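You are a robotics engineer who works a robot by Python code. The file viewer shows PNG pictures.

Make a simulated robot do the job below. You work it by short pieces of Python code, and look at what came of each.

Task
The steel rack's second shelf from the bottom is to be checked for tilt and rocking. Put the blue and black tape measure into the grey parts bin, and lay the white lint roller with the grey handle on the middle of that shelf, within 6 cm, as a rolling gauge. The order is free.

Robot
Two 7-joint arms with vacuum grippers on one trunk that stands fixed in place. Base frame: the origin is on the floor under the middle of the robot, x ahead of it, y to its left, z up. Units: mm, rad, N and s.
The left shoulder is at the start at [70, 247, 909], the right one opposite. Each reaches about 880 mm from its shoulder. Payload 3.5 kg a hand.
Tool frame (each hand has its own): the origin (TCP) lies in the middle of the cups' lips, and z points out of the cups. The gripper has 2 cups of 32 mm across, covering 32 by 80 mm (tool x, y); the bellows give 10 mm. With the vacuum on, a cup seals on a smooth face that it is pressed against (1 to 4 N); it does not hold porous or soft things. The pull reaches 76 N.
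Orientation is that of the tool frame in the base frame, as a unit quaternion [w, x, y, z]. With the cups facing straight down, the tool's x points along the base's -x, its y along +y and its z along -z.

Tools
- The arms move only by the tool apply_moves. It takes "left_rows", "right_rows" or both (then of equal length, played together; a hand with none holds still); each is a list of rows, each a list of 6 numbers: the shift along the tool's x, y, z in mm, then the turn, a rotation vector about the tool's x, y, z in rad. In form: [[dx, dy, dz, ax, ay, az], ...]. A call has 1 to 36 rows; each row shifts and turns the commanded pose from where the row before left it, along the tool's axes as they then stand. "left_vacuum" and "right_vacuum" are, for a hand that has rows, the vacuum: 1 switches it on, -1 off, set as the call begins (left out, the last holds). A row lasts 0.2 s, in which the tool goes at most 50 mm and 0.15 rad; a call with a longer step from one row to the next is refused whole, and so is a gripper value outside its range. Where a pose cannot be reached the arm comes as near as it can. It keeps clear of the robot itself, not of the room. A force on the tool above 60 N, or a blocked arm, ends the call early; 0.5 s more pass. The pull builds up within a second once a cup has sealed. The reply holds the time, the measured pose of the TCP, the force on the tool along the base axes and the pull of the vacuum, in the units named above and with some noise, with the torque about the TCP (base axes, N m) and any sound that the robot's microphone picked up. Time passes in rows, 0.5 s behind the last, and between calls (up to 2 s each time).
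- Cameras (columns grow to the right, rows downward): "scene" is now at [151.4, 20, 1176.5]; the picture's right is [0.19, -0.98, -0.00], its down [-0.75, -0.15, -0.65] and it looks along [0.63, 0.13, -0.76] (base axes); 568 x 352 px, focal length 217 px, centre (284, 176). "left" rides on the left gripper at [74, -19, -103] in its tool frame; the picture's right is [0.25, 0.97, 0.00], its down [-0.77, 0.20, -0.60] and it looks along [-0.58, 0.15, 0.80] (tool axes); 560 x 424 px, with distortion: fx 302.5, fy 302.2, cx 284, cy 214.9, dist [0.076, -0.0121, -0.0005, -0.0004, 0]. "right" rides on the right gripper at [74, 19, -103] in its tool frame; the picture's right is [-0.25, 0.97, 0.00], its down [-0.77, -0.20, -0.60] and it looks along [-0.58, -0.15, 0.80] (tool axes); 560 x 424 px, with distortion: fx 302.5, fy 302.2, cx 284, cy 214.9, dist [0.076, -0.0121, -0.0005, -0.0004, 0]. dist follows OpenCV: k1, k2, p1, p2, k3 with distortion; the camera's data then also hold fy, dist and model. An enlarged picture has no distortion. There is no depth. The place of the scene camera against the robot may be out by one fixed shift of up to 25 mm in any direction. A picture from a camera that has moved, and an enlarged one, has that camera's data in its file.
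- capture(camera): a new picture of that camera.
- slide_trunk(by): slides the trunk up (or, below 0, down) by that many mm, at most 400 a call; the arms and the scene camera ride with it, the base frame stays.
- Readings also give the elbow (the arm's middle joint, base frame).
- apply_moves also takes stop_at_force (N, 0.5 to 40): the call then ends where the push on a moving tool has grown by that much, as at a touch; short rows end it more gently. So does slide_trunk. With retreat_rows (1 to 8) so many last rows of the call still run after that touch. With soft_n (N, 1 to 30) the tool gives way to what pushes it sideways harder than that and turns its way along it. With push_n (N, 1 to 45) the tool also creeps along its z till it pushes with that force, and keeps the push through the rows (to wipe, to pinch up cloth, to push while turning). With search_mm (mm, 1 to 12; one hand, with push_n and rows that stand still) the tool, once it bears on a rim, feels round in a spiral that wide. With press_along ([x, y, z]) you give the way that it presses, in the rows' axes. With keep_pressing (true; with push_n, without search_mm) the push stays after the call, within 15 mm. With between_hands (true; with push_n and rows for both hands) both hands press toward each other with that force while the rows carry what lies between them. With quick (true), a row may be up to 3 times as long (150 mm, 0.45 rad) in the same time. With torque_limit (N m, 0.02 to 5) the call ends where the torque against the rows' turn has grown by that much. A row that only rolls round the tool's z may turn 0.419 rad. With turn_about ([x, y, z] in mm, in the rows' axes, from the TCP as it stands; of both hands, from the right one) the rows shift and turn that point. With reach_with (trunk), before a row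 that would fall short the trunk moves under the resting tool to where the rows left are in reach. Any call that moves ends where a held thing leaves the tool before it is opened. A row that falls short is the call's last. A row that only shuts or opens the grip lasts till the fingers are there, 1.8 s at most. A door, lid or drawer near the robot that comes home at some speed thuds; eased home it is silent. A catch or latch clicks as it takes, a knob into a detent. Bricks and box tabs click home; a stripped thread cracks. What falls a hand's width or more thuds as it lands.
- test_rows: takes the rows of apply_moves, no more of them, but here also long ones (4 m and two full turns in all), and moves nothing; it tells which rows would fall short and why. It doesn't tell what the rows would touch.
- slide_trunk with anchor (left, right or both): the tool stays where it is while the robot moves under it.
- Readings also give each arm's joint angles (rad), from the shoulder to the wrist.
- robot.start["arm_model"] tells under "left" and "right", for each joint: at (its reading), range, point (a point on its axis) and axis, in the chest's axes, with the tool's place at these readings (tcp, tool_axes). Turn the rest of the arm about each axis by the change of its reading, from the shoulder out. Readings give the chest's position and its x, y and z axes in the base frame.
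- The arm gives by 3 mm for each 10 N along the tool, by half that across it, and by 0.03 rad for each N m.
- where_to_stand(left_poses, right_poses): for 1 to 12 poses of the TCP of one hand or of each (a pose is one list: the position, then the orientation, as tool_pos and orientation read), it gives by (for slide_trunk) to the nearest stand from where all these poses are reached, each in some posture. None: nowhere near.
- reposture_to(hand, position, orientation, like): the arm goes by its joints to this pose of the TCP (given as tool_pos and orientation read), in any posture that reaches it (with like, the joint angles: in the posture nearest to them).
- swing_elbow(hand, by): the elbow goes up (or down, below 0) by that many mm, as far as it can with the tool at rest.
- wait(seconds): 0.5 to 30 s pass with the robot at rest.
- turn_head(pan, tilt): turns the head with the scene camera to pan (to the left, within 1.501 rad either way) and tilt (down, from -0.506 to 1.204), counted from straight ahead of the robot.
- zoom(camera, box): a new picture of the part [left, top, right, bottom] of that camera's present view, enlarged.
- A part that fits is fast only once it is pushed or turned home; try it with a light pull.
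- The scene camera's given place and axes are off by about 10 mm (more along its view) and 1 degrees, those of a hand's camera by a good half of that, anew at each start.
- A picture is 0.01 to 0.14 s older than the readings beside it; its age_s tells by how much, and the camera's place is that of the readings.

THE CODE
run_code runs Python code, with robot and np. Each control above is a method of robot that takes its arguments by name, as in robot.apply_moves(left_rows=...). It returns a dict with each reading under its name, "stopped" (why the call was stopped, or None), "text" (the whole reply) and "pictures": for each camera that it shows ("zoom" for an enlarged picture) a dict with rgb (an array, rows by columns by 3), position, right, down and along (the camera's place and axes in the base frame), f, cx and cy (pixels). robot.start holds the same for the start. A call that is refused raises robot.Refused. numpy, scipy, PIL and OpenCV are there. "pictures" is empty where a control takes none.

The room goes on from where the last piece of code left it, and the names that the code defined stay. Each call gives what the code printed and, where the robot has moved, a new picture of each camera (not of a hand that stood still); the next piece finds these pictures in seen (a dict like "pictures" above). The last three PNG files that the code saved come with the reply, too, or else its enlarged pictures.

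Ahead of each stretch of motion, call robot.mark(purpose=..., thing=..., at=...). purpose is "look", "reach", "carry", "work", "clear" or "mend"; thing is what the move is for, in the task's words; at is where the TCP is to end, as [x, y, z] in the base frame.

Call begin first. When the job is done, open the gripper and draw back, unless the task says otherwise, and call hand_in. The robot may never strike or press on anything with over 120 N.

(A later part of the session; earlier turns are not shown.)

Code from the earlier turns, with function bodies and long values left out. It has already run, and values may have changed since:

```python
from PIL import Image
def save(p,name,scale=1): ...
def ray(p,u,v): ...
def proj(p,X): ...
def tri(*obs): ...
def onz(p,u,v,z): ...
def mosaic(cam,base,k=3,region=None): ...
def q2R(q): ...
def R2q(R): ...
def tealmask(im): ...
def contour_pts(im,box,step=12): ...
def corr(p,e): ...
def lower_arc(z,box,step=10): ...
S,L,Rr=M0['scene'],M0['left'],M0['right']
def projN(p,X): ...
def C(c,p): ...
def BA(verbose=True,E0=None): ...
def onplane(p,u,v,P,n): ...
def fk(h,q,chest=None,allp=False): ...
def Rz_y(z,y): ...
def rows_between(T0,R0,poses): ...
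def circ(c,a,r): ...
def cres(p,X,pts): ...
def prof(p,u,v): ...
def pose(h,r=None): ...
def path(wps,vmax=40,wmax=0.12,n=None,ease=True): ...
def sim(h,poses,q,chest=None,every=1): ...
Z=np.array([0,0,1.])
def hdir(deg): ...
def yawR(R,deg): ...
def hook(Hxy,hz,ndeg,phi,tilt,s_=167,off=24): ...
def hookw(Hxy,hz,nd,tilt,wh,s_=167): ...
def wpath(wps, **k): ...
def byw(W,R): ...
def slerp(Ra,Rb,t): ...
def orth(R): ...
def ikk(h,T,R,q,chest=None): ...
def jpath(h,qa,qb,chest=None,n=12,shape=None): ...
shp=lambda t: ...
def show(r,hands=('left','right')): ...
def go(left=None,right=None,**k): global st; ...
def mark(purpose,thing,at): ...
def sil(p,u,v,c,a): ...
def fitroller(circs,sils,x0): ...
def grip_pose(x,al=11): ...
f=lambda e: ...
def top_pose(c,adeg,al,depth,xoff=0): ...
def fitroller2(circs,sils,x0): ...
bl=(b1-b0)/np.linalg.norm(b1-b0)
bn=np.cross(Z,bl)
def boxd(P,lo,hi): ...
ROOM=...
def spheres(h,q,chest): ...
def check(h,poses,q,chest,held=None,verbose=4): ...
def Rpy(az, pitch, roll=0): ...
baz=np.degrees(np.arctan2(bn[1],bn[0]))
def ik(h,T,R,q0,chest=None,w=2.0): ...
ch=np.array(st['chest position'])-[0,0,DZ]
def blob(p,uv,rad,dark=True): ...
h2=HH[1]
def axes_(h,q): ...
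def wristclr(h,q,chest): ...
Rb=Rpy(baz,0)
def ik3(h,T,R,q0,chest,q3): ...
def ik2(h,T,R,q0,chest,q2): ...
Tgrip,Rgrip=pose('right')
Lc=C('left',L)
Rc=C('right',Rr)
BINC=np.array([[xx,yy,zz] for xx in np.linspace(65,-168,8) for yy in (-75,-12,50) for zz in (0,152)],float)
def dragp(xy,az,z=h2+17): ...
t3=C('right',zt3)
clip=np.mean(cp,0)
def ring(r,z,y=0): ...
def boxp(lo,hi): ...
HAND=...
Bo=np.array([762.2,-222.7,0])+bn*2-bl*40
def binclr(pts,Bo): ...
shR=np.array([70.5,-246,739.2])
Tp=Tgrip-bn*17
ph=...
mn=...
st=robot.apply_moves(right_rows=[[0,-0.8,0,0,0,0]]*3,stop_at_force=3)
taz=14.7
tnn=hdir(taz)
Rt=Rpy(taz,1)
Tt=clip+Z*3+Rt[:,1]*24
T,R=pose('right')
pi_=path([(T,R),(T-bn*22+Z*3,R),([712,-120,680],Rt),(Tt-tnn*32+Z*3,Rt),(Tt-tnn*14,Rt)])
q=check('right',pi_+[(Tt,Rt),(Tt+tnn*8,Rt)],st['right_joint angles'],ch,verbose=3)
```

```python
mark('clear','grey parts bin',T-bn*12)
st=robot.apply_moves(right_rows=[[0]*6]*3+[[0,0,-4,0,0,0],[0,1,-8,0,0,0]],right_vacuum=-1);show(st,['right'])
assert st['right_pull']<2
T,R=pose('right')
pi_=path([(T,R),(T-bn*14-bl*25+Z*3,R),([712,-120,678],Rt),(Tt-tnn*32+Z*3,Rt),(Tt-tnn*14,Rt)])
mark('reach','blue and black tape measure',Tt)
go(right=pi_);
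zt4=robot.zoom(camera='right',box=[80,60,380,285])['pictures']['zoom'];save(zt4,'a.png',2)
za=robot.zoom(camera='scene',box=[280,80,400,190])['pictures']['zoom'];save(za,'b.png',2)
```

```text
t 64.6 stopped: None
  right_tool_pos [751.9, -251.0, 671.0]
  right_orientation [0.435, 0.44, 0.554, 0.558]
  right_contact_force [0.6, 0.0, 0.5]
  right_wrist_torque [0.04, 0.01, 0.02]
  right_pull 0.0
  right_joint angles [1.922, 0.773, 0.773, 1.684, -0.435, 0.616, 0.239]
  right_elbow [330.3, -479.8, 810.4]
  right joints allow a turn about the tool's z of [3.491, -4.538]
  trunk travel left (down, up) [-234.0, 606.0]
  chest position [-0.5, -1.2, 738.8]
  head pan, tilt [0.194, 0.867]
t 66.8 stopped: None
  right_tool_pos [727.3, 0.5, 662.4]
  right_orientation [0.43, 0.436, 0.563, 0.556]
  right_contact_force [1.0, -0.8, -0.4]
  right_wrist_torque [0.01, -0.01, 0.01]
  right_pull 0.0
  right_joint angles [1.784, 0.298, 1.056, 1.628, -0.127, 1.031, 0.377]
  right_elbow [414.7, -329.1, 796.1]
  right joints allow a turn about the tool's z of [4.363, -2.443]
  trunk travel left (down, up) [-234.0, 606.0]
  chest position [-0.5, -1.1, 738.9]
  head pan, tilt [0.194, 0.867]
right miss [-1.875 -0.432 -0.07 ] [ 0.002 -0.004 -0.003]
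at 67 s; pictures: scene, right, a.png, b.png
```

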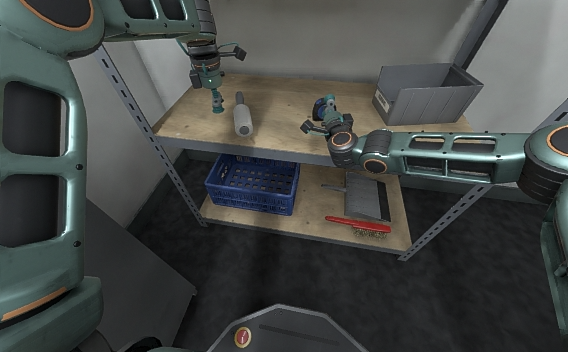

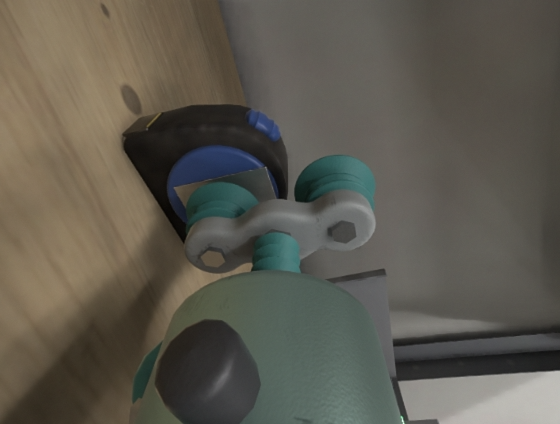

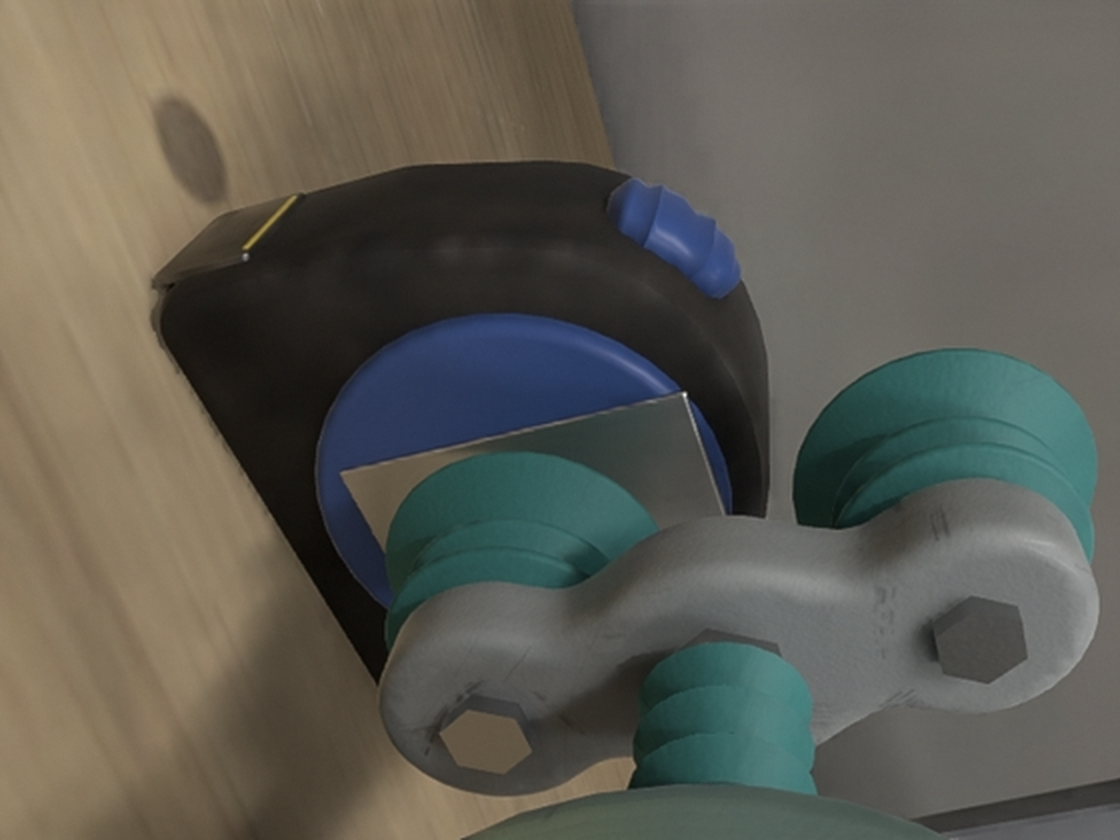

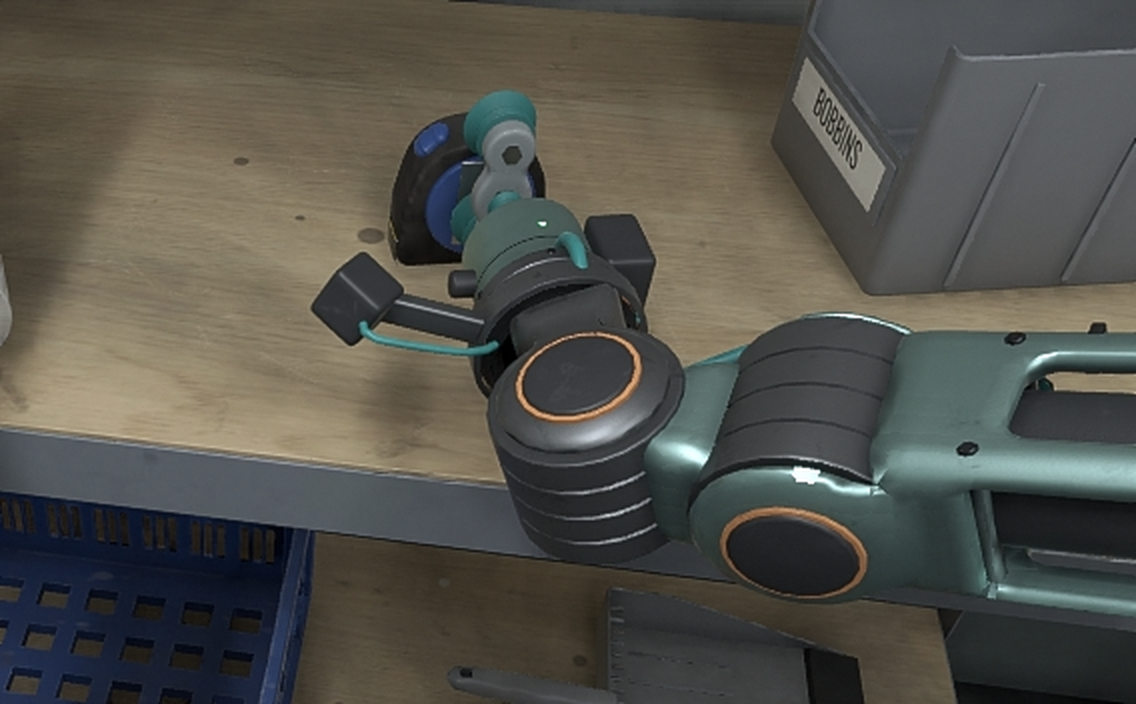

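```python
t4=C('right',zt4);T,R=pose('right')
k1,e=tri((t4,686/2,393/2),(t3,677/2,421/2));k2,e2=tri((t4,341/2,472/2),(t3,935/2,377/2));print(R.T@(k1-T),R.T@(k2-T),e,e2)
cc=R.T@((k1+k2)/2-T)-[10.8,0,0];print('clip centre in tool',cc)
assert abs(cc[0])<4 and 12<cc[2]<20
g=float(cc[2]);dx=float(cc[0])
st=robot.apply_moves(right_rows=[[dx/2,0,4,0,0,0],[dx/2,0,g-10,0,0,0],[0,0,4,0,0,0],[0,0,3,0,0,0],[0,0,2.5,0,0,0],[0,0,1.5,0,0,0]]+[[0]*6]*3,right_vacuum=1);show(st,['right'])
zt5=robot.zoom(camera='right',box=[80,60,380,285])['pictures']['zoom'];save(zt5,'a.png',2)
```

```text
[ 9.916 -4.094 15.074] [  9.907 -48.39   15.413] [0.219 0.219] [0.43 0.43]
clip centre in tool [ -0.888 -26.242  15.243]
t 68.6 stopped: None
  right_tool_pos [748.7, 4.1, 662.0]
  right_orientation [0.429, 0.439, 0.57, 0.547]
  right_contact_force [0.3, -0.6, 1.9]
  right_mean force [0.38, -0.46, 2.11]
  right_wrist_torque [-0.14, 0.69, 0.01]
  right_pull 37.7
  right_joint angles [1.761, 0.278, 1.096, 1.541, -0.061, 0.967, 0.394]
  right_elbow [414.0, -317.1, 791.0]
  right joints allow a turn about the tool's z of [4.363, -2.269]
  trunk travel left (down, up) [-234.0, 606.0]
  chest position [-0.7, -1.1, 738.9]
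  head pan, tilt [0.194, 0.867]
at 69 s; pictures: scene, right, a.png
```

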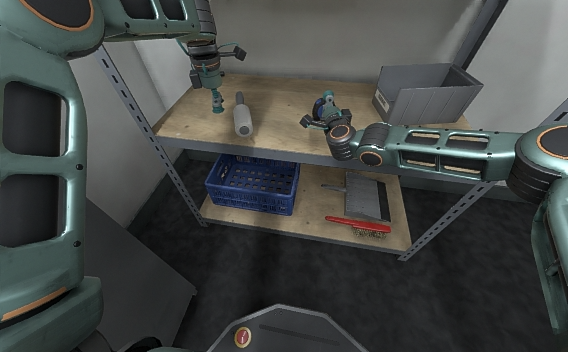

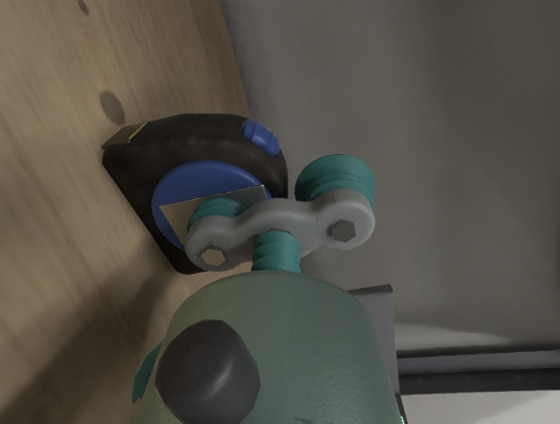

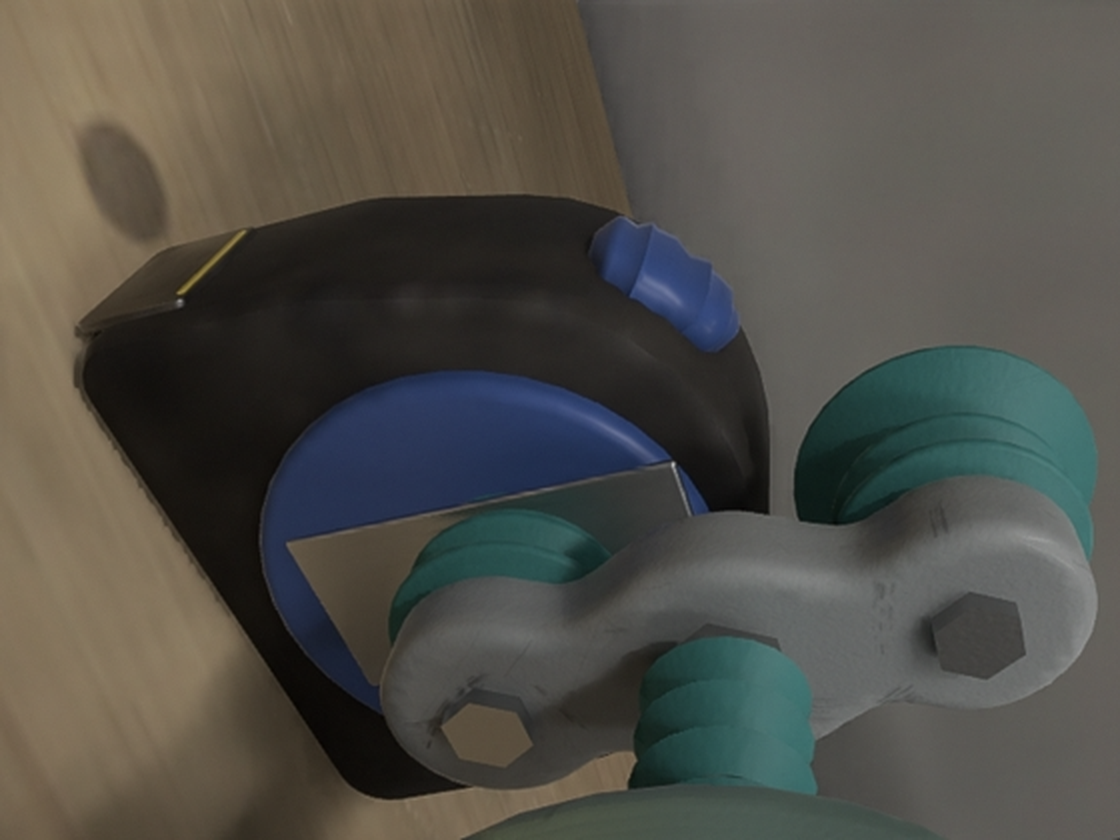

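```python
ROOM.pop('tape',None)
zac=C('scene',za);rb=onz(zac,1041/2,84/2,708.8);print('rib1 top now',rb,rb-[762.3,-222.8,708.8])
B1=Bo+np.r_[(rb-[762.3,-222.8,708.8])[:2],0]
TAPE=np.vstack([ring(37,z,-26) for z in(-3,15,32)]+[[[sx*36,-26-38,z] for sx in(-1,1) for z in(-1,30)]])
Rp=Rpy(-2,56);low=(TAPE@Rp.T)[:,2].min()
Wp=np.array([746,-226,h2+3-low-Rp[2,2]*190]);Tp=Wp+Rp[:,2]*190;print(Tp,np.linalg.norm(Wp-shR))
T,R=pose('right')
pj=path([(T,R),(T+Z*30,Rpy(14,3)),([790,-100,748],Rpy(6,35)),(Tp+[-25,12,75],Rpy(-2,53)),(Tp+[-3,0,18],Rp)],vmax=35,wmax=0.11)
q=check('right',pj+[(Tp,Rp)],st['right_joint angles'],ch,TAPE,verbose=4)
print([(round(binclr(T+HAND@R.T,B1)),round(binclr(T+TAPE@R.T,B1))) for T,R in pj+[(Tp,Rp)]])
print(robot.test_rows(right_rows=rows_between(*pose('right'),pj+[(Tp-Z*4,Rp)]))['text'])
```

```text
rib1 top now [ 756.237 -223.856  708.8  ] [-6.063 -1.056  0.   ]
[ 852.182 -229.708  662.225] 680.5786997937678
0 [749.   4. 673.] err 0.0 [ 1.77  0.29  1.13  1.55 -0.02  0.96  0.4 ] elb [ 417. -321.  795.]
4 [769. -46. 738.] err 0.0 [1.83 0.32 1.52 1.39 0.8  0.66 0.67] elb [ 407. -331.  828.]
8 [ 804. -151.  746.] err 0.0 [1.92 0.23 1.56 0.85 1.16 0.23 0.55] elb [ 404. -297.  860.]
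12 [ 846. -229.  691.] err 0.0 [ 1.88 -0.05  0.39  0.27  0.67 -0.87  0.99] elb [ 418. -218.  819.]
14 [ 852. -230.  662.] err 0.0 [ 1.82 -0.05  0.37  0.25  0.6  -0.86  1.04] elb [ 422. -218.  801.]
{'upper': (49.6, 'j5', 9), 'shelf': (35.8, 'wrist', 0), 'shelf/held': (3.0, 'held', 14)}
[(135, 146), (135, 146), (123, 133), (107, 115), (91, 94), (77, 73), (65, 50), (48, 24), (22, 3), (14, 3), (23, 5), (13, 14), (7, 14), (6, 15), (9, 15)]
every row is in reach
at 69 s; pictures: scene
```

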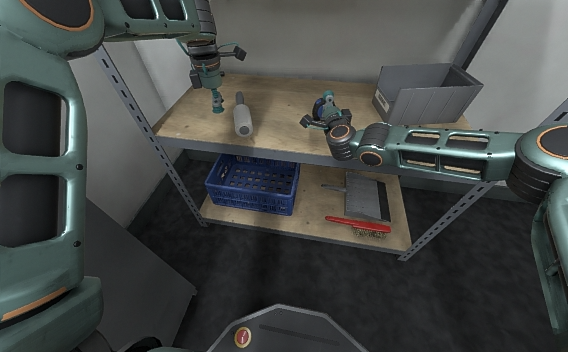

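```python
res=[]
for pitch in (52,54,56,58,60):
    for az in (-12,-4,4,12):
        R=Rpy(az,pitch);low=(TAPE@R.T)[:,2].min()
        for wy in range(-270,-200,10):
            wz=h2+3-low-R[2,2]*190;wx=shR[0]+np.sqrt(686**2-(wy-shR[1])**2-(wz-shR[2])**2);T=np.array([wx,wy,wz])+R[:,2]*190
            res.append((round(float(min(min(binclr(T+d+HAND@R.T,B1),binclr(T+d+TAPE@R.T,B1)) for d in(np.zeros(3),np.array([-2,0,15.]),np.array([-5,0,30.])))),1),pitch,az,wy,T.round(1)))
res.sort(key=lambda r:-r[0]);print(res[:6])
_,pp,aa,_,Tp=res[0];Rp=Rpy(aa,pp)
def bytape(c_,R):return np.array(c_,float)-R@[0,-26,15],R
T,R=pose('right')
pj=path([(T,R),(T+Z*30,Rpy(14,3)),bytape([812,-90,722],Rpy(6,30)),bytape([830,-180,722],Rpy(0,48)),(Tp+[-7,2,40],Rp),(Tp+[-2,0,15],Rp)],vmax=35,wmax=0.11)
q=check('right',pj+[(Tp,Rp)],st['right_joint angles'],ch,TAPE,verbose=4)
print([(round(binclr(T+HAND@R.T,B1)),round(binclr(T+TAPE@R.T,B1))) for T,R in pj+[(Tp,Rp)]])
print(robot.test_rows(right_rows=rows_between(*pose('right'),pj+[(Tp-Z*4,Rp)]))['text'])
```

```text
[(11.1, 56, -4, -220, array([ 857.2, -227.4,  662.2])), (10.9, 52, -12, -210, array([ 865.9, -234.3,  664.5])), (10.8, 54, -4, -220, array([ 863. , -227.8,  663.4])), (10.8, 56, -12, -220, array([ 855.2, -242.1,  662.2])), (10.6, 56, 4, -230, array([ 857.6, -222.6,  662.2])), (10.5, 54, -12, -210, array([ 860.3, -233.2,  663.4]))]
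0 [749.   4. 673.] err 0.0 [ 1.77  0.29  1.13  1.55 -0.02  0.96  0.4 ] elb [ 417. -321.  794.]
4 [789. -49. 744.] err 0.0 [1.83 0.3  1.51 1.31 0.74 0.64 0.62] elb [ 409. -324.  827.]
8 [ 831. -149.  751.] err 0.0 [1.91 0.12 1.53 0.59 1.09 0.16 0.42] elb [ 408. -257.  858.]
12 [ 853. -227.  688.] err 0.0 [ 1.85 -0.07  0.22  0.24  0.47 -0.96  1.23] elb [ 421. -217.  807.]
14 [ 857. -227.  662.] err 0.0 [ 1.81 -0.06  0.22  0.23  0.46 -0.92  1.24] elb [ 423. -217.  793.]
{'upper': (59.6, 'j5', 8), 'shelf': (35.4, 'wrist', 0), 'shelf/held': (3.0, 'held', 14)}
[(135, 146), (135, 146), (121, 131), (101, 109), (84, 86), (70, 63), (60, 41), (54, 20), (38, 20), (35, 20), (32, 8), (20, 11), (12, 11), (13, 12), (11, 13)]
every row is in reach
at 69 s; pictures: scene
```

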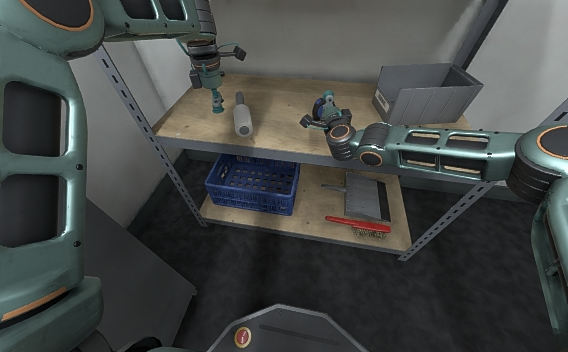

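```python
Tp=np.array([857,-235,662.2]);Rp=Rpy(-6,56)
T,R=pose('right')
pj=path([(T,R),(T+Z*30,Rpy(14,3)),bytape([810,-90,724],Rpy(6,30)),bytape([828,-180,726],Rpy(-2,46)),(Tp+[-10,3,68],Rpy(-6,54))],vmax=28,wmax=0.10)
pk=path([pj[-1],(Tp+[-3,0,25],Rp),(Tp,Rp)],n=6)
q=check('right',pj+pk,st['right_joint angles'],ch,TAPE,verbose=0)
cl_=[(round(binclr(T+HAND@R.T,B1)),round(binclr(T+TAPE@R.T,B1))) for T,R in pj+pk];print(cl_)
tx=robot.test_rows(right_rows=rows_between(*pose('right'),pj+pk))['text'];print(tx)
assert min(min(c_) for c_ in cl_[:len(pj)])>=14 and 'every' in tx
mark('carry','blue and black tape measure, into the grey parts bin',Tp)
go(right=pj);
za=robot.zoom(camera='scene',box=[355,15,505,135])['pictures']['zoom'];save(za,'a.png',2)
```

```text
{'upper': (55.5, 'j5', 9), 'shelf': (33.5, 'wrist', 0), 'shelf/held': (3.0, 'held', 19)}
[(135, 146), (135, 146), (126, 137), (108, 118), (91, 97), (77, 75), (67, 54), (60, 33), (48, 20), (37, 23), (37, 24), (36, 16), (31, 15), (28, 20), (25, 21), (22, 20), (15, 18), (12, 18), (13, 19), (11, 19)]
every row is in reach
t 72.7 stopped: None
  right_tool_pos [845.6, -230.1, 727.4]
  right_orientation [0.227, 0.704, 0.638, 0.216]
  right_contact_force [0.3, -0.3, -2.9]
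  right_wrist_torque [0.04, 0.75, 0.05]
  right_pull 37.6
  right_joint angles [1.93, -0.059, 0.377, 0.272, 0.695, -0.874, 1.035]
  right_elbow [412.9, -214.2, 836.7]
  right joints allow a turn about the tool's z of [1.92, -5.236]
  trunk travel left (down, up) [-234.0, 606.0]
  chest position [0.6, -0.2, 737.0]
  head pan, tilt [0.194, 0.867]
right miss [-1.4  1.9 -2.8] [ 0.014 -0.01   0.011]
at 73 s; pictures: scene, right, a.png
```

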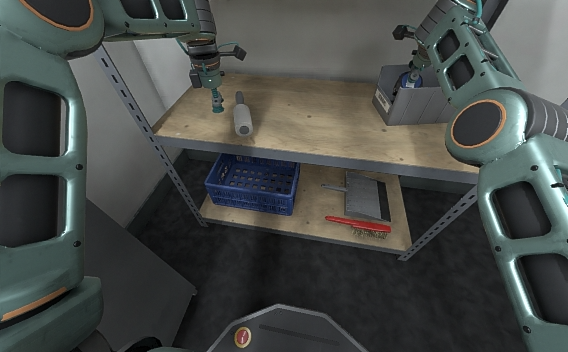

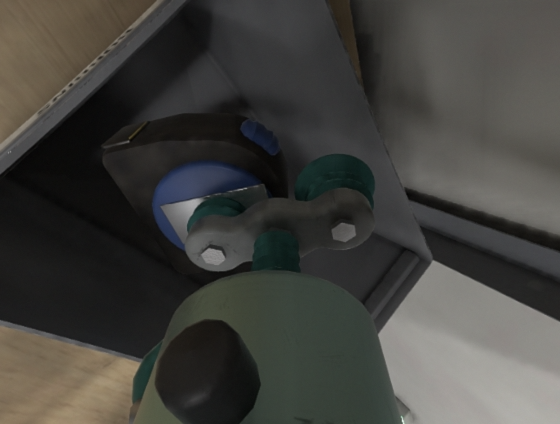

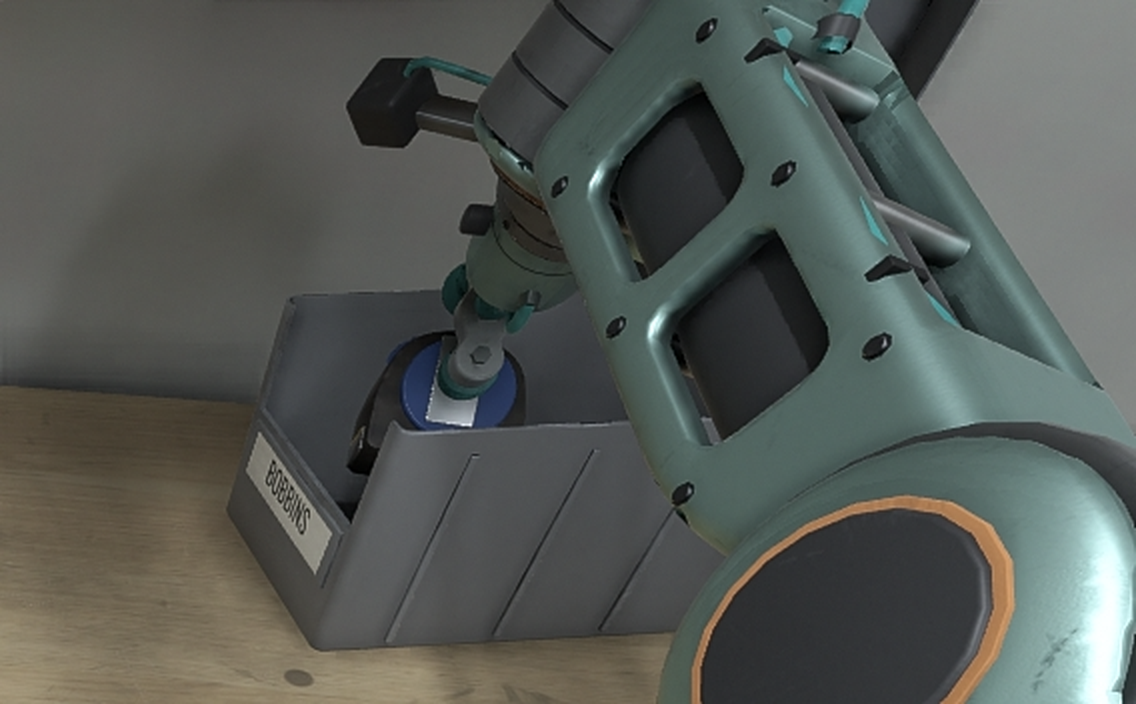

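```python
pk=path([pose('right'),(Tp+[-3,0,25],Rp),(Tp+Z*5,Rp)],n=7)+[(Tp+Z*d,Rp) for d in (2.5,0,-2,-4)]
go(right=pk,stop_at_force=3.5);
print('lowest point above shelf',(pose('right')[0]+TAPE@pose('right')[1].T)[:,2].min()-h2)
```

```text
t 76.5 stopped: stopped in row 11 (right hand): the force on the tool changed by as much as was asked; the commanded pose now lies on the row's line, as far along as the tool got
  right_tool_pos [851.9, -237.7, 665.4]
  right_orientation [0.221, 0.71, 0.639, 0.197]
  right_contact_force [-0.2, -0.2, -1.3]
  right_wrist_torque [0.02, 0.8, 0.05]
  right_pull 37.9
  right_joint angles [1.883, -0.037, 0.288, 0.377, 0.525, -0.822, 1.208]
  right_elbow [420.2, -223.9, 816.2]
  right joints allow a turn about the tool's z of [1.745, -5.236]
  trunk travel left (down, up) [-235.0, 605.0]
  chest position [-0.9, -0.8, 738.1]
  head pan, tilt [0.194, 0.867]
  stopped in row 11 (right hand) the force on the tool changed by as much as was asked; the commanded pose now lies on the row's line, as far along as the tool got
right miss [-5.1 -2.7  7.2] [-0.003 -0.007 -0.001]
lowest point above shelf 5.912668981261277
at 76 s; pictures: scene, right
```

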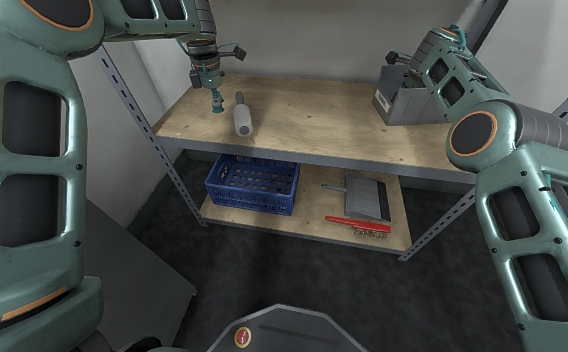

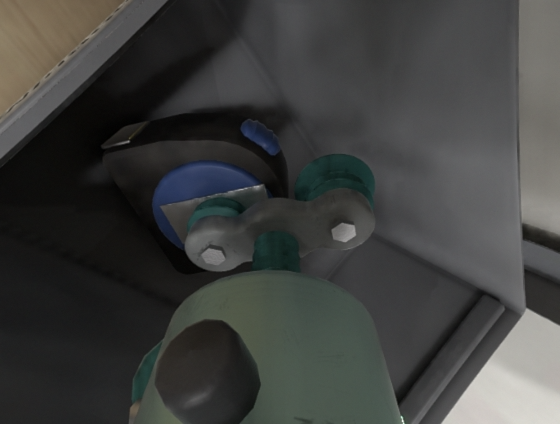

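```python
T,R=pose('right')
pm=path([(T,R),(T+[-14,2,55],R),(T+[-60,3,112],Rpy(-6,46)),([700,-230,790],Rpy(-4,35))],vmax=35)
mark('clear','blue and black tape measure',pm[-1][0])
st=robot.apply_moves(right_rows=[[0]*6]*3,right_vacuum=-1);show(st,['right'])
check('right',pm,st['right_joint angles'],ch,verbose=0);print([round(binclr(T+HAND@R.T,B1)) for T,R in pm])
save(robot.capture(camera='right')['pictures']['right'],'a.png',2)
```

```text
t 77.6 stopped: None
  right_tool_pos [855.0, -236.7, 666.1]
  right_orientation [0.221, 0.71, 0.639, 0.197]
  right_contact_force [-0.9, 0.6, -0.4]
  right_mean force [-0.04, -0.09, -0.12]
  right_wrist_torque [-0.03, -0.02, 0.02]
  right_pull 0.0
  right_joint angles [1.85, -0.049, 0.244, 0.311, 0.49, -0.869, 1.237]
  right_elbow [421.4, -218.3, 806.5]
  right joints allow a turn about the tool's z of [1.745, -5.236]
  trunk travel left (down, up) [-235.0, 605.0]
  chest position [-1.0, -0.9, 738.2]
  head pan, tilt [0.194, 0.867]
{'upper': (49.1, 'j5', 5), 'shelf': (58.9, 'cup', 0)}
[7, 10, 19, 24, 28, 40, 60, 75, 83]
at 78 s; pictures: scene, right, a.png
```

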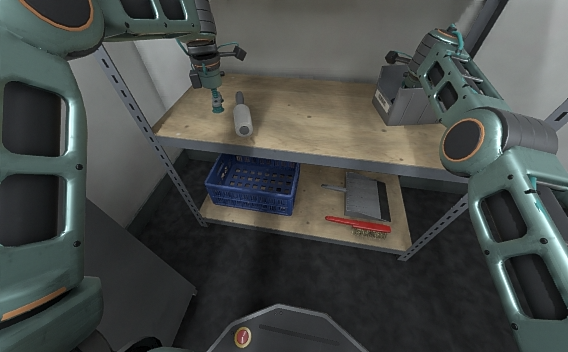

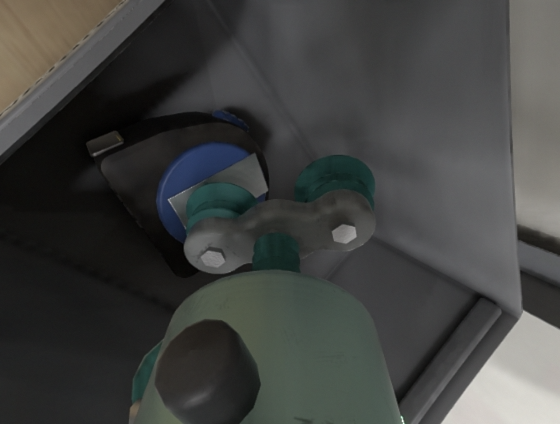

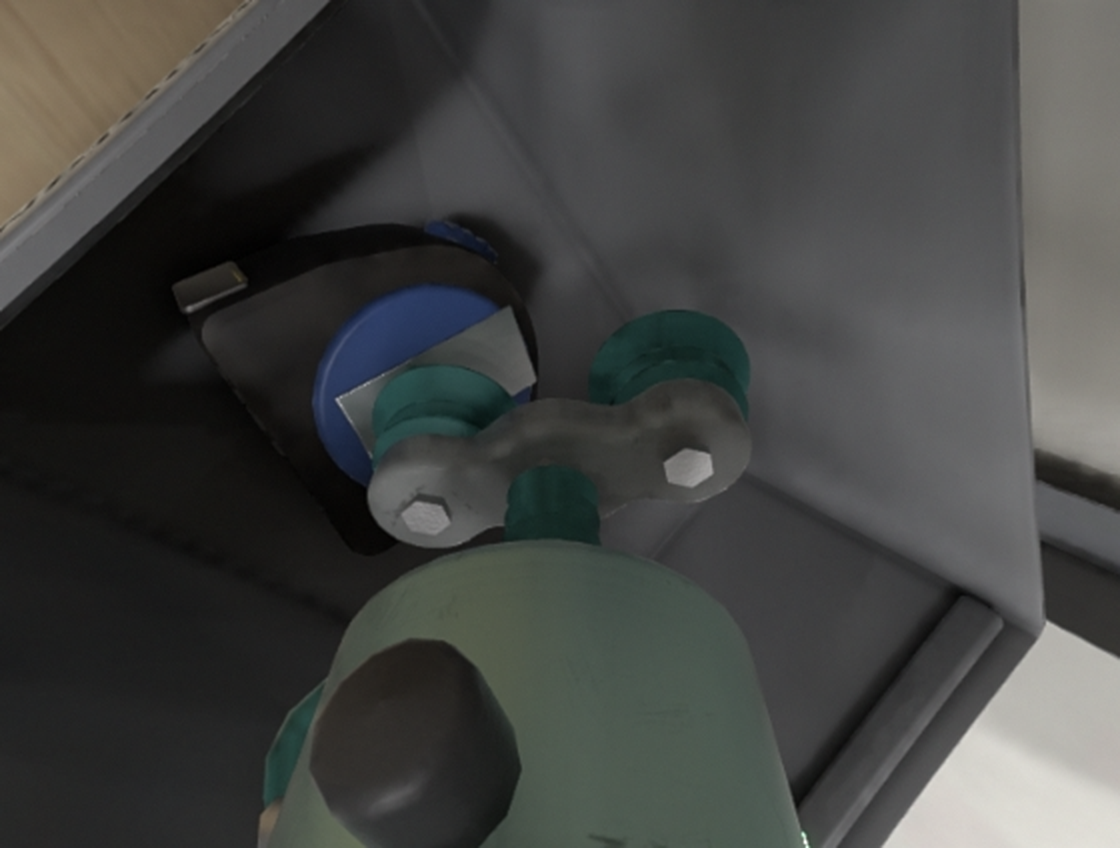

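```python
T,R=pose('right')
pm=path([(T,R),(T+[-12,2,55],R),(T+[-60,3,112],Rpy(-6,46)),([680,-230,795],Rpy(-4,35))],vmax=35)
mark('clear','blue and black tape measure',pm[-1][0])
go(right=pm);
zl3=robot.zoom(camera='left',box=[140,0,480,255])['pictures']['zoom'];save(zl3,'a.png',2)
zr7=robot.zoom(camera='scene',box=[200,85,290,143])['pictures']['zoom'];save(zr7,'b.png',2)
Sc=C('scene',S)
print('shelf',onz(Sc,645,319,h2),onz(Lc,1162,843,h2),onz(Lc,1436,368,h2),onz(Lc,1472,396,h2),onz(Rc,658,254,h2),onz(Rc,624,305,h2),onz(Sc,1310,456,h2),onz(Sc,1090,359,h2))
```

```text
t 80.1 stopped: None
  right_tool_pos [680.2, -231.3, 794.5]
  right_orientation [0.338, 0.65, 0.604, 0.315]
  right_contact_force [-0.7, -0.5, 0.8]
  right_wrist_torque [0.0, -0.04, -0.02]
  right_pull 0.0
  right_joint angles [2.623, 0.375, 0.618, 1.744, 0.707, 0.066, 1.344]
  right_elbow [259.3, -360.8, 1017.5]
  right joints allow a turn about the tool's z of [1.92, -4.712]
  trunk travel left (down, up) [-235.0, 605.0]
  chest position [-0.9, -1.0, 737.7]
  head pan, tilt [0.194, 0.867]
right miss [ 0.2 -1.3 -0.5] [ 0.001 -0.    -0.003]
shelf [1027.783  542.675  597.467] [1030.645  548.286  597.467] [590.996 515.651 597.467] [600.836 548.598 597.467] [ 590.634 -412.693  597.467] [ 611.993 -442.587  597.467] [ 859.516 -443.242  597.467] [1031.387 -174.33   597.467]
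at 80 s; pictures: scene, right, a.png, b.png
```

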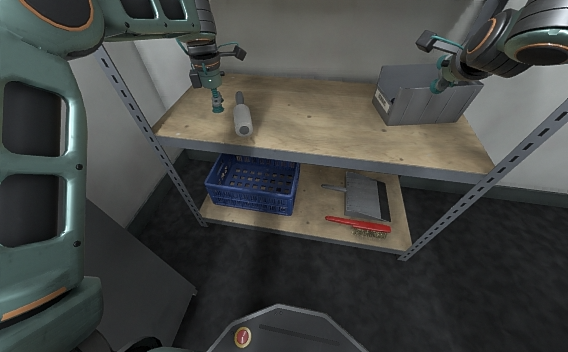

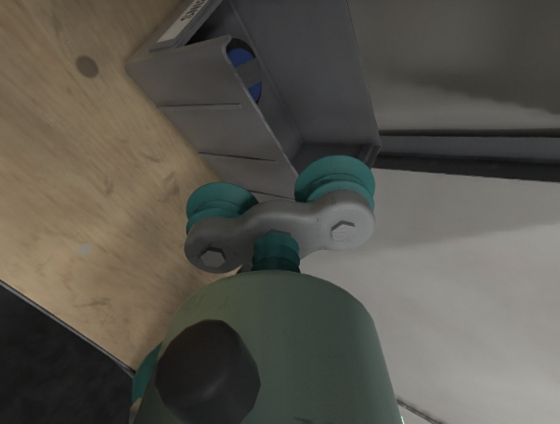

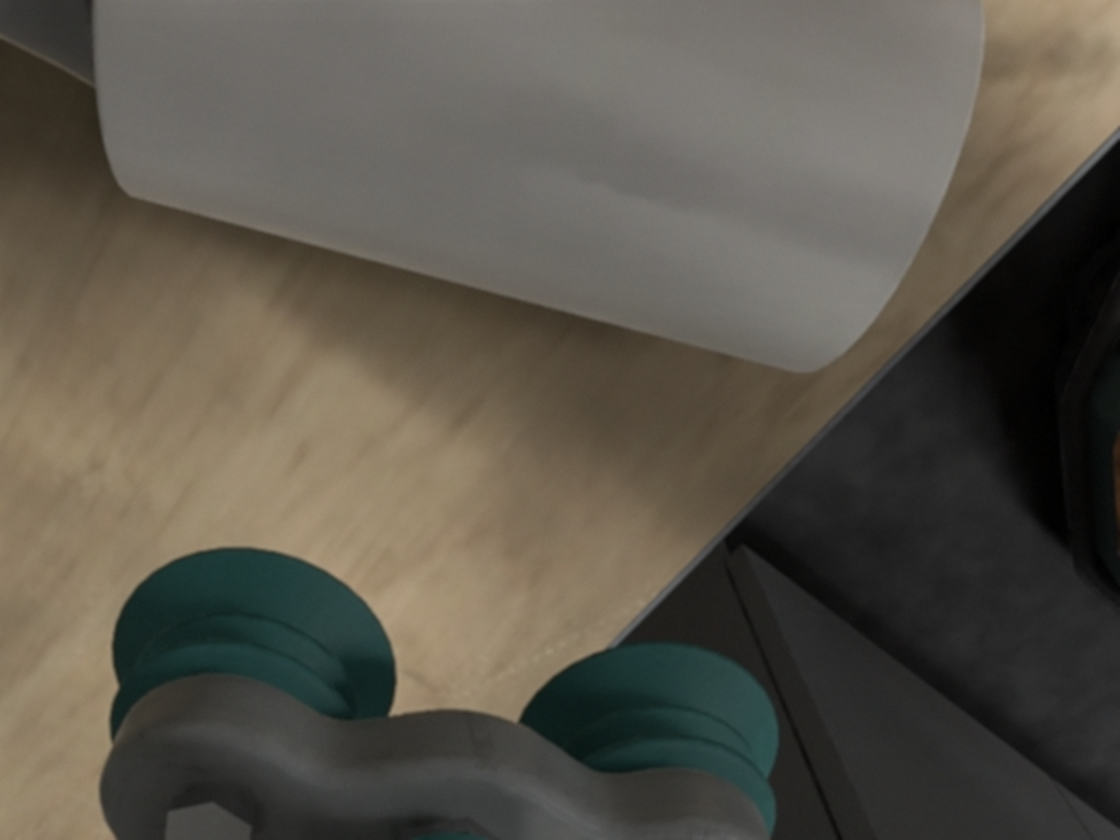

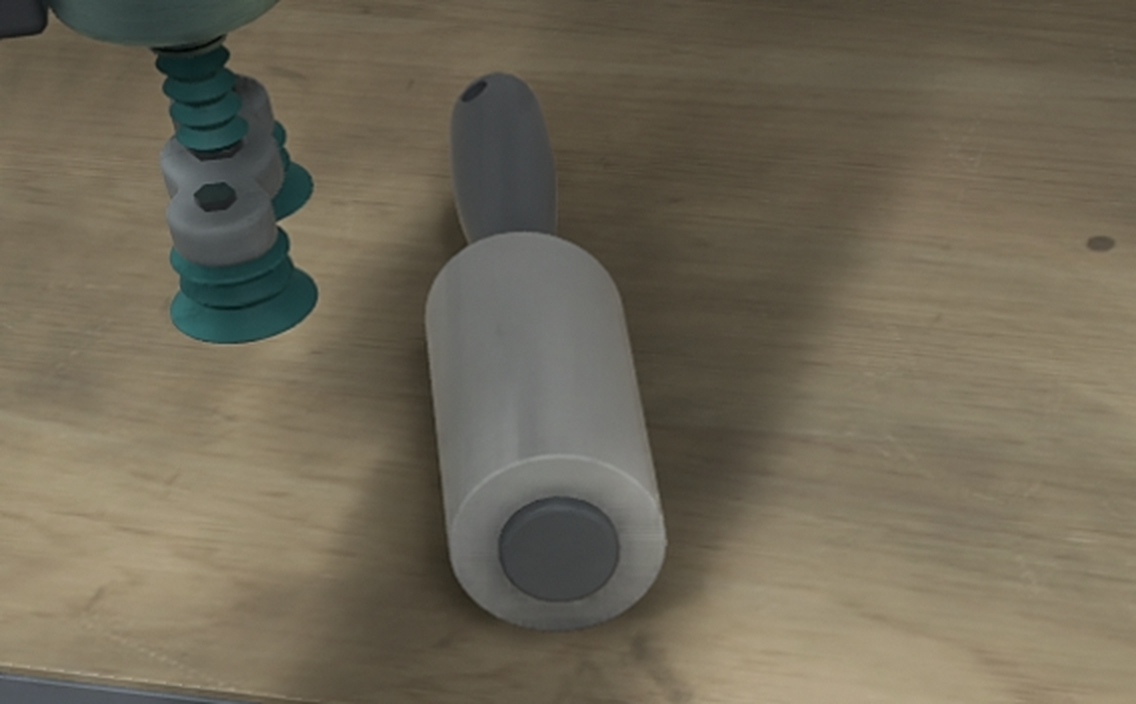

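```python
MID=np.array([810,52,h2])
cl3=C('left',zl3);c7=C('scene',zr7)
c,ad=fitroller2([(cl3,-1,[(984,20),(968,125),(930,225),(880,310),(835,360)]),(cl3,1,[(93,20),(98,110),(115,175)]),
 (c7,-1,[(449,545),(470,490),(555,454),(635,480),(666,540),(640,602),(558,630),(478,603)]),(c7,1,[(426,320),(450,262),(525,232),(595,257),(621,300)])],
 [(cl3,[(160,204),(450,281),(770,365)])],[671,253,0.38])
a=hdir(ad);d=hdir(ad-90);print('to go',(MID-c)@d,'middle at s',(MID-c)@a)
def pushp(c,ad,gap=0,hz=24,tilt=18,s0=14):
    a=hdir(ad);d=hdir(ad-90);z=-Z*np.cos(np.radians(tilt))+d*np.sin(np.radians(tilt));R=Rz_y(z,-a)
    P=c+a*s0-d*(25.8+gap);P[2]=h2+hz;return P-R[:,0]*16,R
pn=path([pose('left'),pushp(c,ad,14,48,14),pushp(c,ad,5)],vmax=25)
po=[pushp(c+d*x_,ad) for x_ in np.cumsum([3,3,4,5,6,7,7,7,7,6,5,3,2])-5]
check('left',pn+po+[pushp(c+d*x_,ad) for x_ in(120,170,220,240)],st['left_joint angles'],ch,verbose=8)
mark('reach','white lint roller with the grey handle',pn[-1][0])
go(left=pn)
mark('work','white lint roller with the grey handle, rolled to the middle of the shelf',pushp(c+d*((MID-c)@d),ad)[0])
go(left=po);c_start,ad_start=c.copy(),ad
```

```text
roller [672.229 252.559] 22.35228782645948 max res 0.8245744628432813
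to go 237.8842275807895 middle at s 51.14636786717826
0 [649. 306. 682.] err 0.0 [ 2.38  0.18  0.18  1.22  0.51 -1.12  1.5 ] elb [336. 303. 973.]
8 [671. 291. 617.] err 0.0 [ 2.26  0.39  0.37  1.27  0.38 -0.91  1.56] elb [347. 372. 929.]
16 [690. 245. 617.] err 0.0 [ 2.2   0.31  0.42  1.19  0.38 -0.92  1.62] elb [364. 343. 920.]
22 [761.  74. 617.] err 0.0 [ 1.89 -0.11  0.43  0.5   0.33 -1.21  1.85] elb [414. 193. 825.]
{'upper': (87.8, 'j5', 0), 'shelf': (14.5, 'cup', 22), 'cab': (35.9, 'upper', 5), 'roller': (-16.0, 'cup', 3)}
t 81.7 stopped: None
  left_tool_pos [667.5, 300.6, 616.3]
  left_orientation [0.087, 0.821, -0.55, 0.129]
  left_contact_force [-0.5, -1.0, -1.4]
  left_wrist_torque [0.05, -0.02, -0.02]
  left_pull 0.1
  left_joint angles [2.271, 0.407, 0.358, 1.278, 0.391, -0.913, 1.539]
  left_elbow [342.7, 376.7, 929.1]
  left joints allow a turn about the tool's z of [5.76, -2.094]
  trunk travel left (down, up) [-235.0, 605.0]
  chest position [-1.0, -0.9, 737.8]
  head pan, tilt [0.194, 0.867]
left miss [-0.177  0.157 -0.223] [0.001 0.002 0.   ]
t 84.6 stopped: None
  left_tool_pos [692.2, 241.2, 616.1]
  left_orientation [0.089, 0.82, -0.549, 0.131]
  left_contact_force [0.4, 0.8, -0.8]
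  left_wrist_torque [0.0, 0.02, 0.0]
  left_pull 0.2
  left_joint angles [2.199, 0.305, 0.442, 1.178, 0.401, -0.929, 1.618]
  left_elbow [364.8, 343.9, 918.0]
  left joints allow a turn about the tool's z of [5.934, -2.094]
  trunk travel left (down, up) [-235.0, 605.0]
  chest position [-0.9, -0.9, 737.7]
  head pan, tilt [0.194, 0.867]
left miss [-0.197  0.873 -0.423] [-0.005  0.     0.   ]
at 85 s; pictures: scene, left
```

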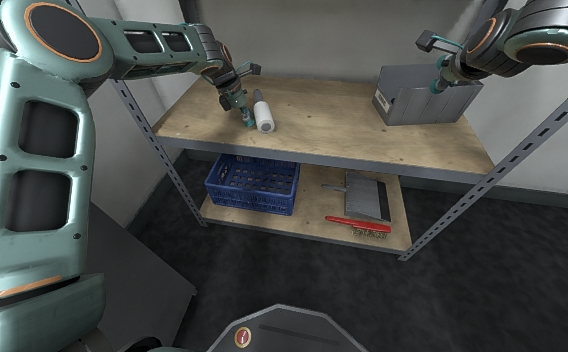

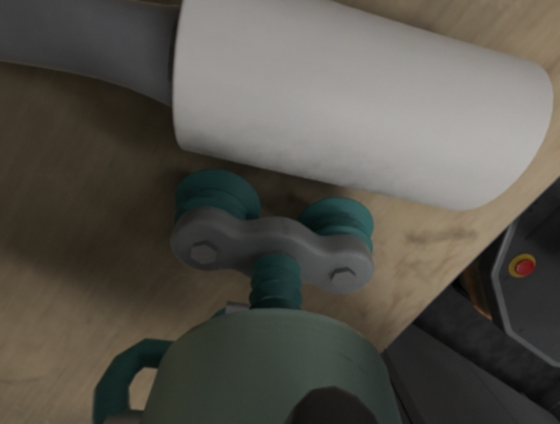

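```python
pl=C('left',seen['left'])
m2=lambda L_:[(u*2,v*2) for u,v in L_]
c,ad=fitroller2([(pl,-1,m2([(549,80),(552,107),(538,150),(505,190),(480,206)])),(pl,1,m2([(182,5),(175,50),(173,100),(176,135)]))],[(pl,m2([(200,154),(330,182),(450,208),(350,4),(450,34),(520,56)]))],[695,197,0.39])
T,R=pose('left');a=hdir(ad);d=hdir(ad-90);print('gap',(c-(T+R[:,0]*16))@d-25.8,'to go',(MID-c)@d,'middle at s',(MID-c)@a)
zr7=robot.zoom(camera='scene',box=[220,80,310,138])['pictures']['zoom'];save(zr7,'b.png',2)
save(robot.capture(camera='left')['pictures']['left'],'a.png')
```

```text
roller [697.591 194.733] 23.47385731443229 max res 3.297272353805984
gap 3.7754866153304008 to go 175.6961070178907 middle at s 46.25111815458436
at 85 s; pictures: b.png, a.png
```

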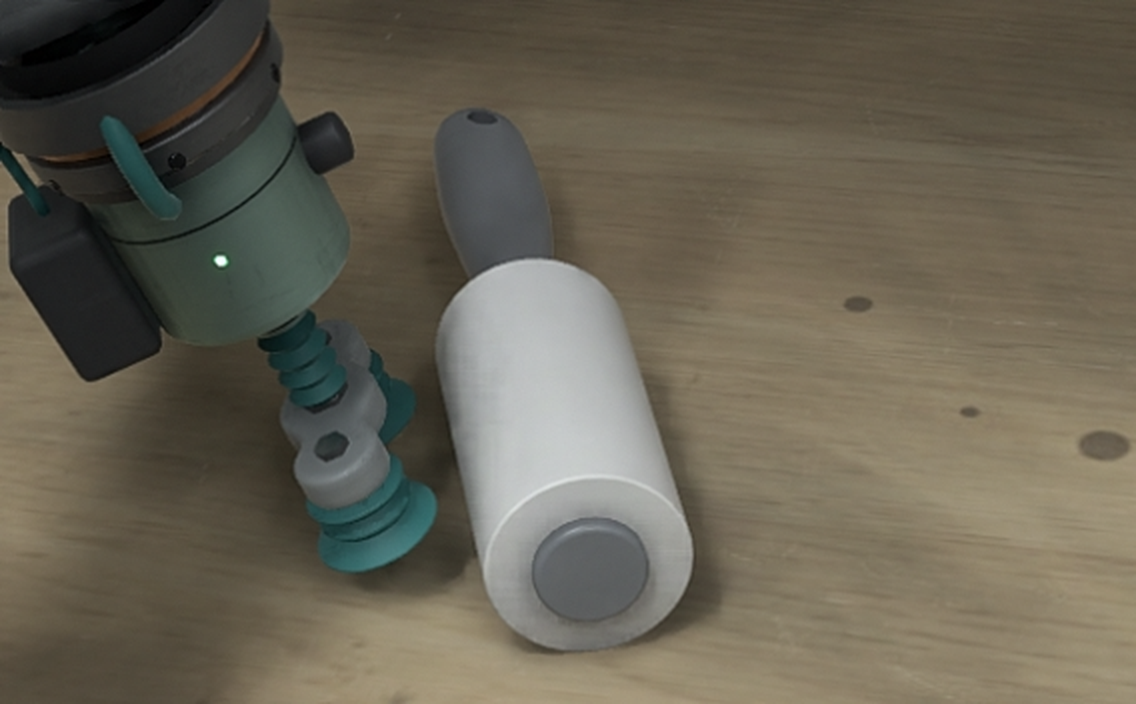

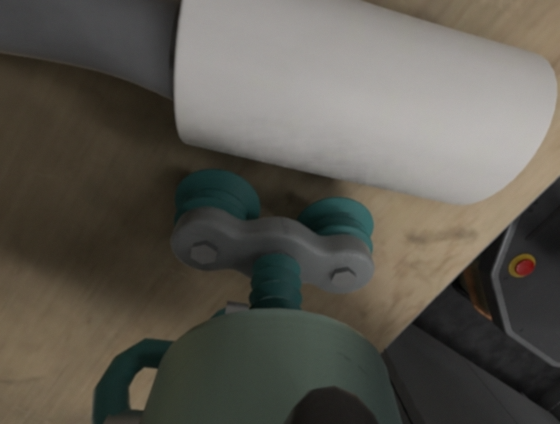

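```python
ad=23.3;a=hdir(ad);d=hdir(ad-90)
T,R=pose('left');cb=c-d*((c-(T+R[:,0]*16))@d-25.8);total=(MID-cb)@d-5
w=np.array([3,4,5,6,7,8,9,9,9,9,9,9,9,9,9,9,8,8,7,6,5,4,3.5,3,2.5,2,1.5,1,0.7,0.4]);w=w/w.sum()*total
po=[pushp(cb+d*x_,ad) for x_ in np.cumsum(w)]
tx=robot.test_rows(left_rows=rows_between(T,R,po))['text'];print(total,tx);assert 'every' in tx
mark('work','white lint roller with the grey handle, rolled to the middle of the shelf',po[-1][0])
go(left=po)
ims=[st['pictures']['left']['rgb']] if 'left' in st['pictures'] else [robot.capture(camera='left')['pictures']['left']['rgb']]
robot.wait(seconds=1.5);ims.append(robot.capture(camera='left')['pictures']['left']['rgb'])
Image.fromarray(np.hstack(ims).astype(np.uint8)).save('a.png')
```

```text
174.370611921713 every row is in reach
t 91.2 stopped: None
  left_tool_pos [761.9, 80.0, 618.1]
  left_orientation [0.085, 0.825, -0.543, 0.129]
  left_contact_force [-0.1, 0.7, -1.3]
  left_wrist_torque [-0.01, -0.01, -0.01]
  left_pull 0.1
  left_joint angles [1.89, -0.11, 0.435, 0.482, 0.379, -1.22, 1.819]
  left_elbow [411.7, 194.1, 823.9]
  left joints allow a turn about the tool's z of [5.76, -1.396]
  trunk travel left (down, up) [-235.0, 605.0]
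  chest position [-0.9, -1.0, 737.7]
  head pan, tilt [0.194, 0.867]
left miss [ 0.212 -1.296  1.577] [ 0.003  0.002 -0.   ]
at 93 s; pictures: scene, left, a.png
```

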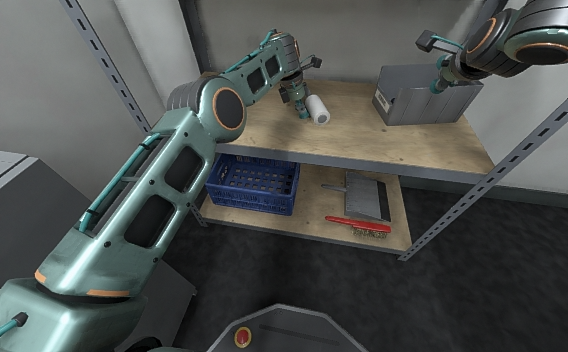

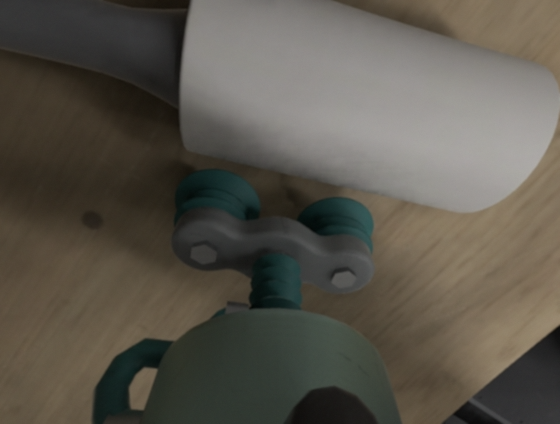

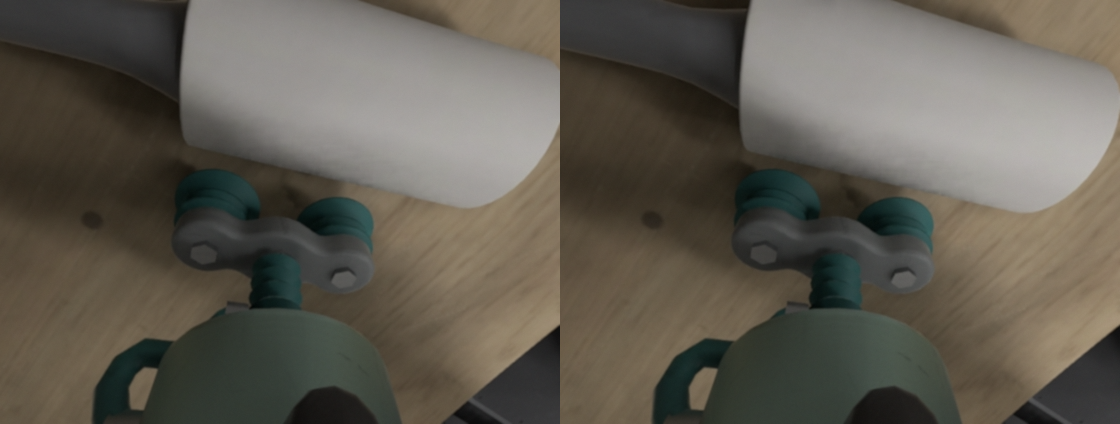

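```python
zl3=robot.zoom(camera='left',box=[160,0,560,300])['pictures']['zoom'];save(zl3,'a.png',2)
zr7=robot.zoom(camera='scene',box=[270,75,360,133])['pictures']['zoom'];save(zr7,'b.png',2)
pl=C('left',seen['left'])
c,ad=fitroller2([(pl,-1,m2([(556,80),(558,112),(543,156),(510,194),(485,208)])),(pl,1,m2([(189,8),(183,50),(180,100),(182,138)]))],[(pl,m2([(205,155),(330,183),(450,210),(360,6),(450,36),(525,59)]))],[765,35,0.41])
T,R=pose('left');a=hdir(ad);d=hdir(ad-90);print('gap',(c-(T+R[:,0]*16))@d-25.8,'to go',(MID-c)@d,'middle at s',(MID-c)@a)
```

```text
roller [765.276  33.546] 24.24129113260316 max res 3.2369856985572794
gap 2.7100240379125893 to go 1.5362563630476664 middle at s 48.357288571465624
at 93 s; pictures: a.png, b.png
```

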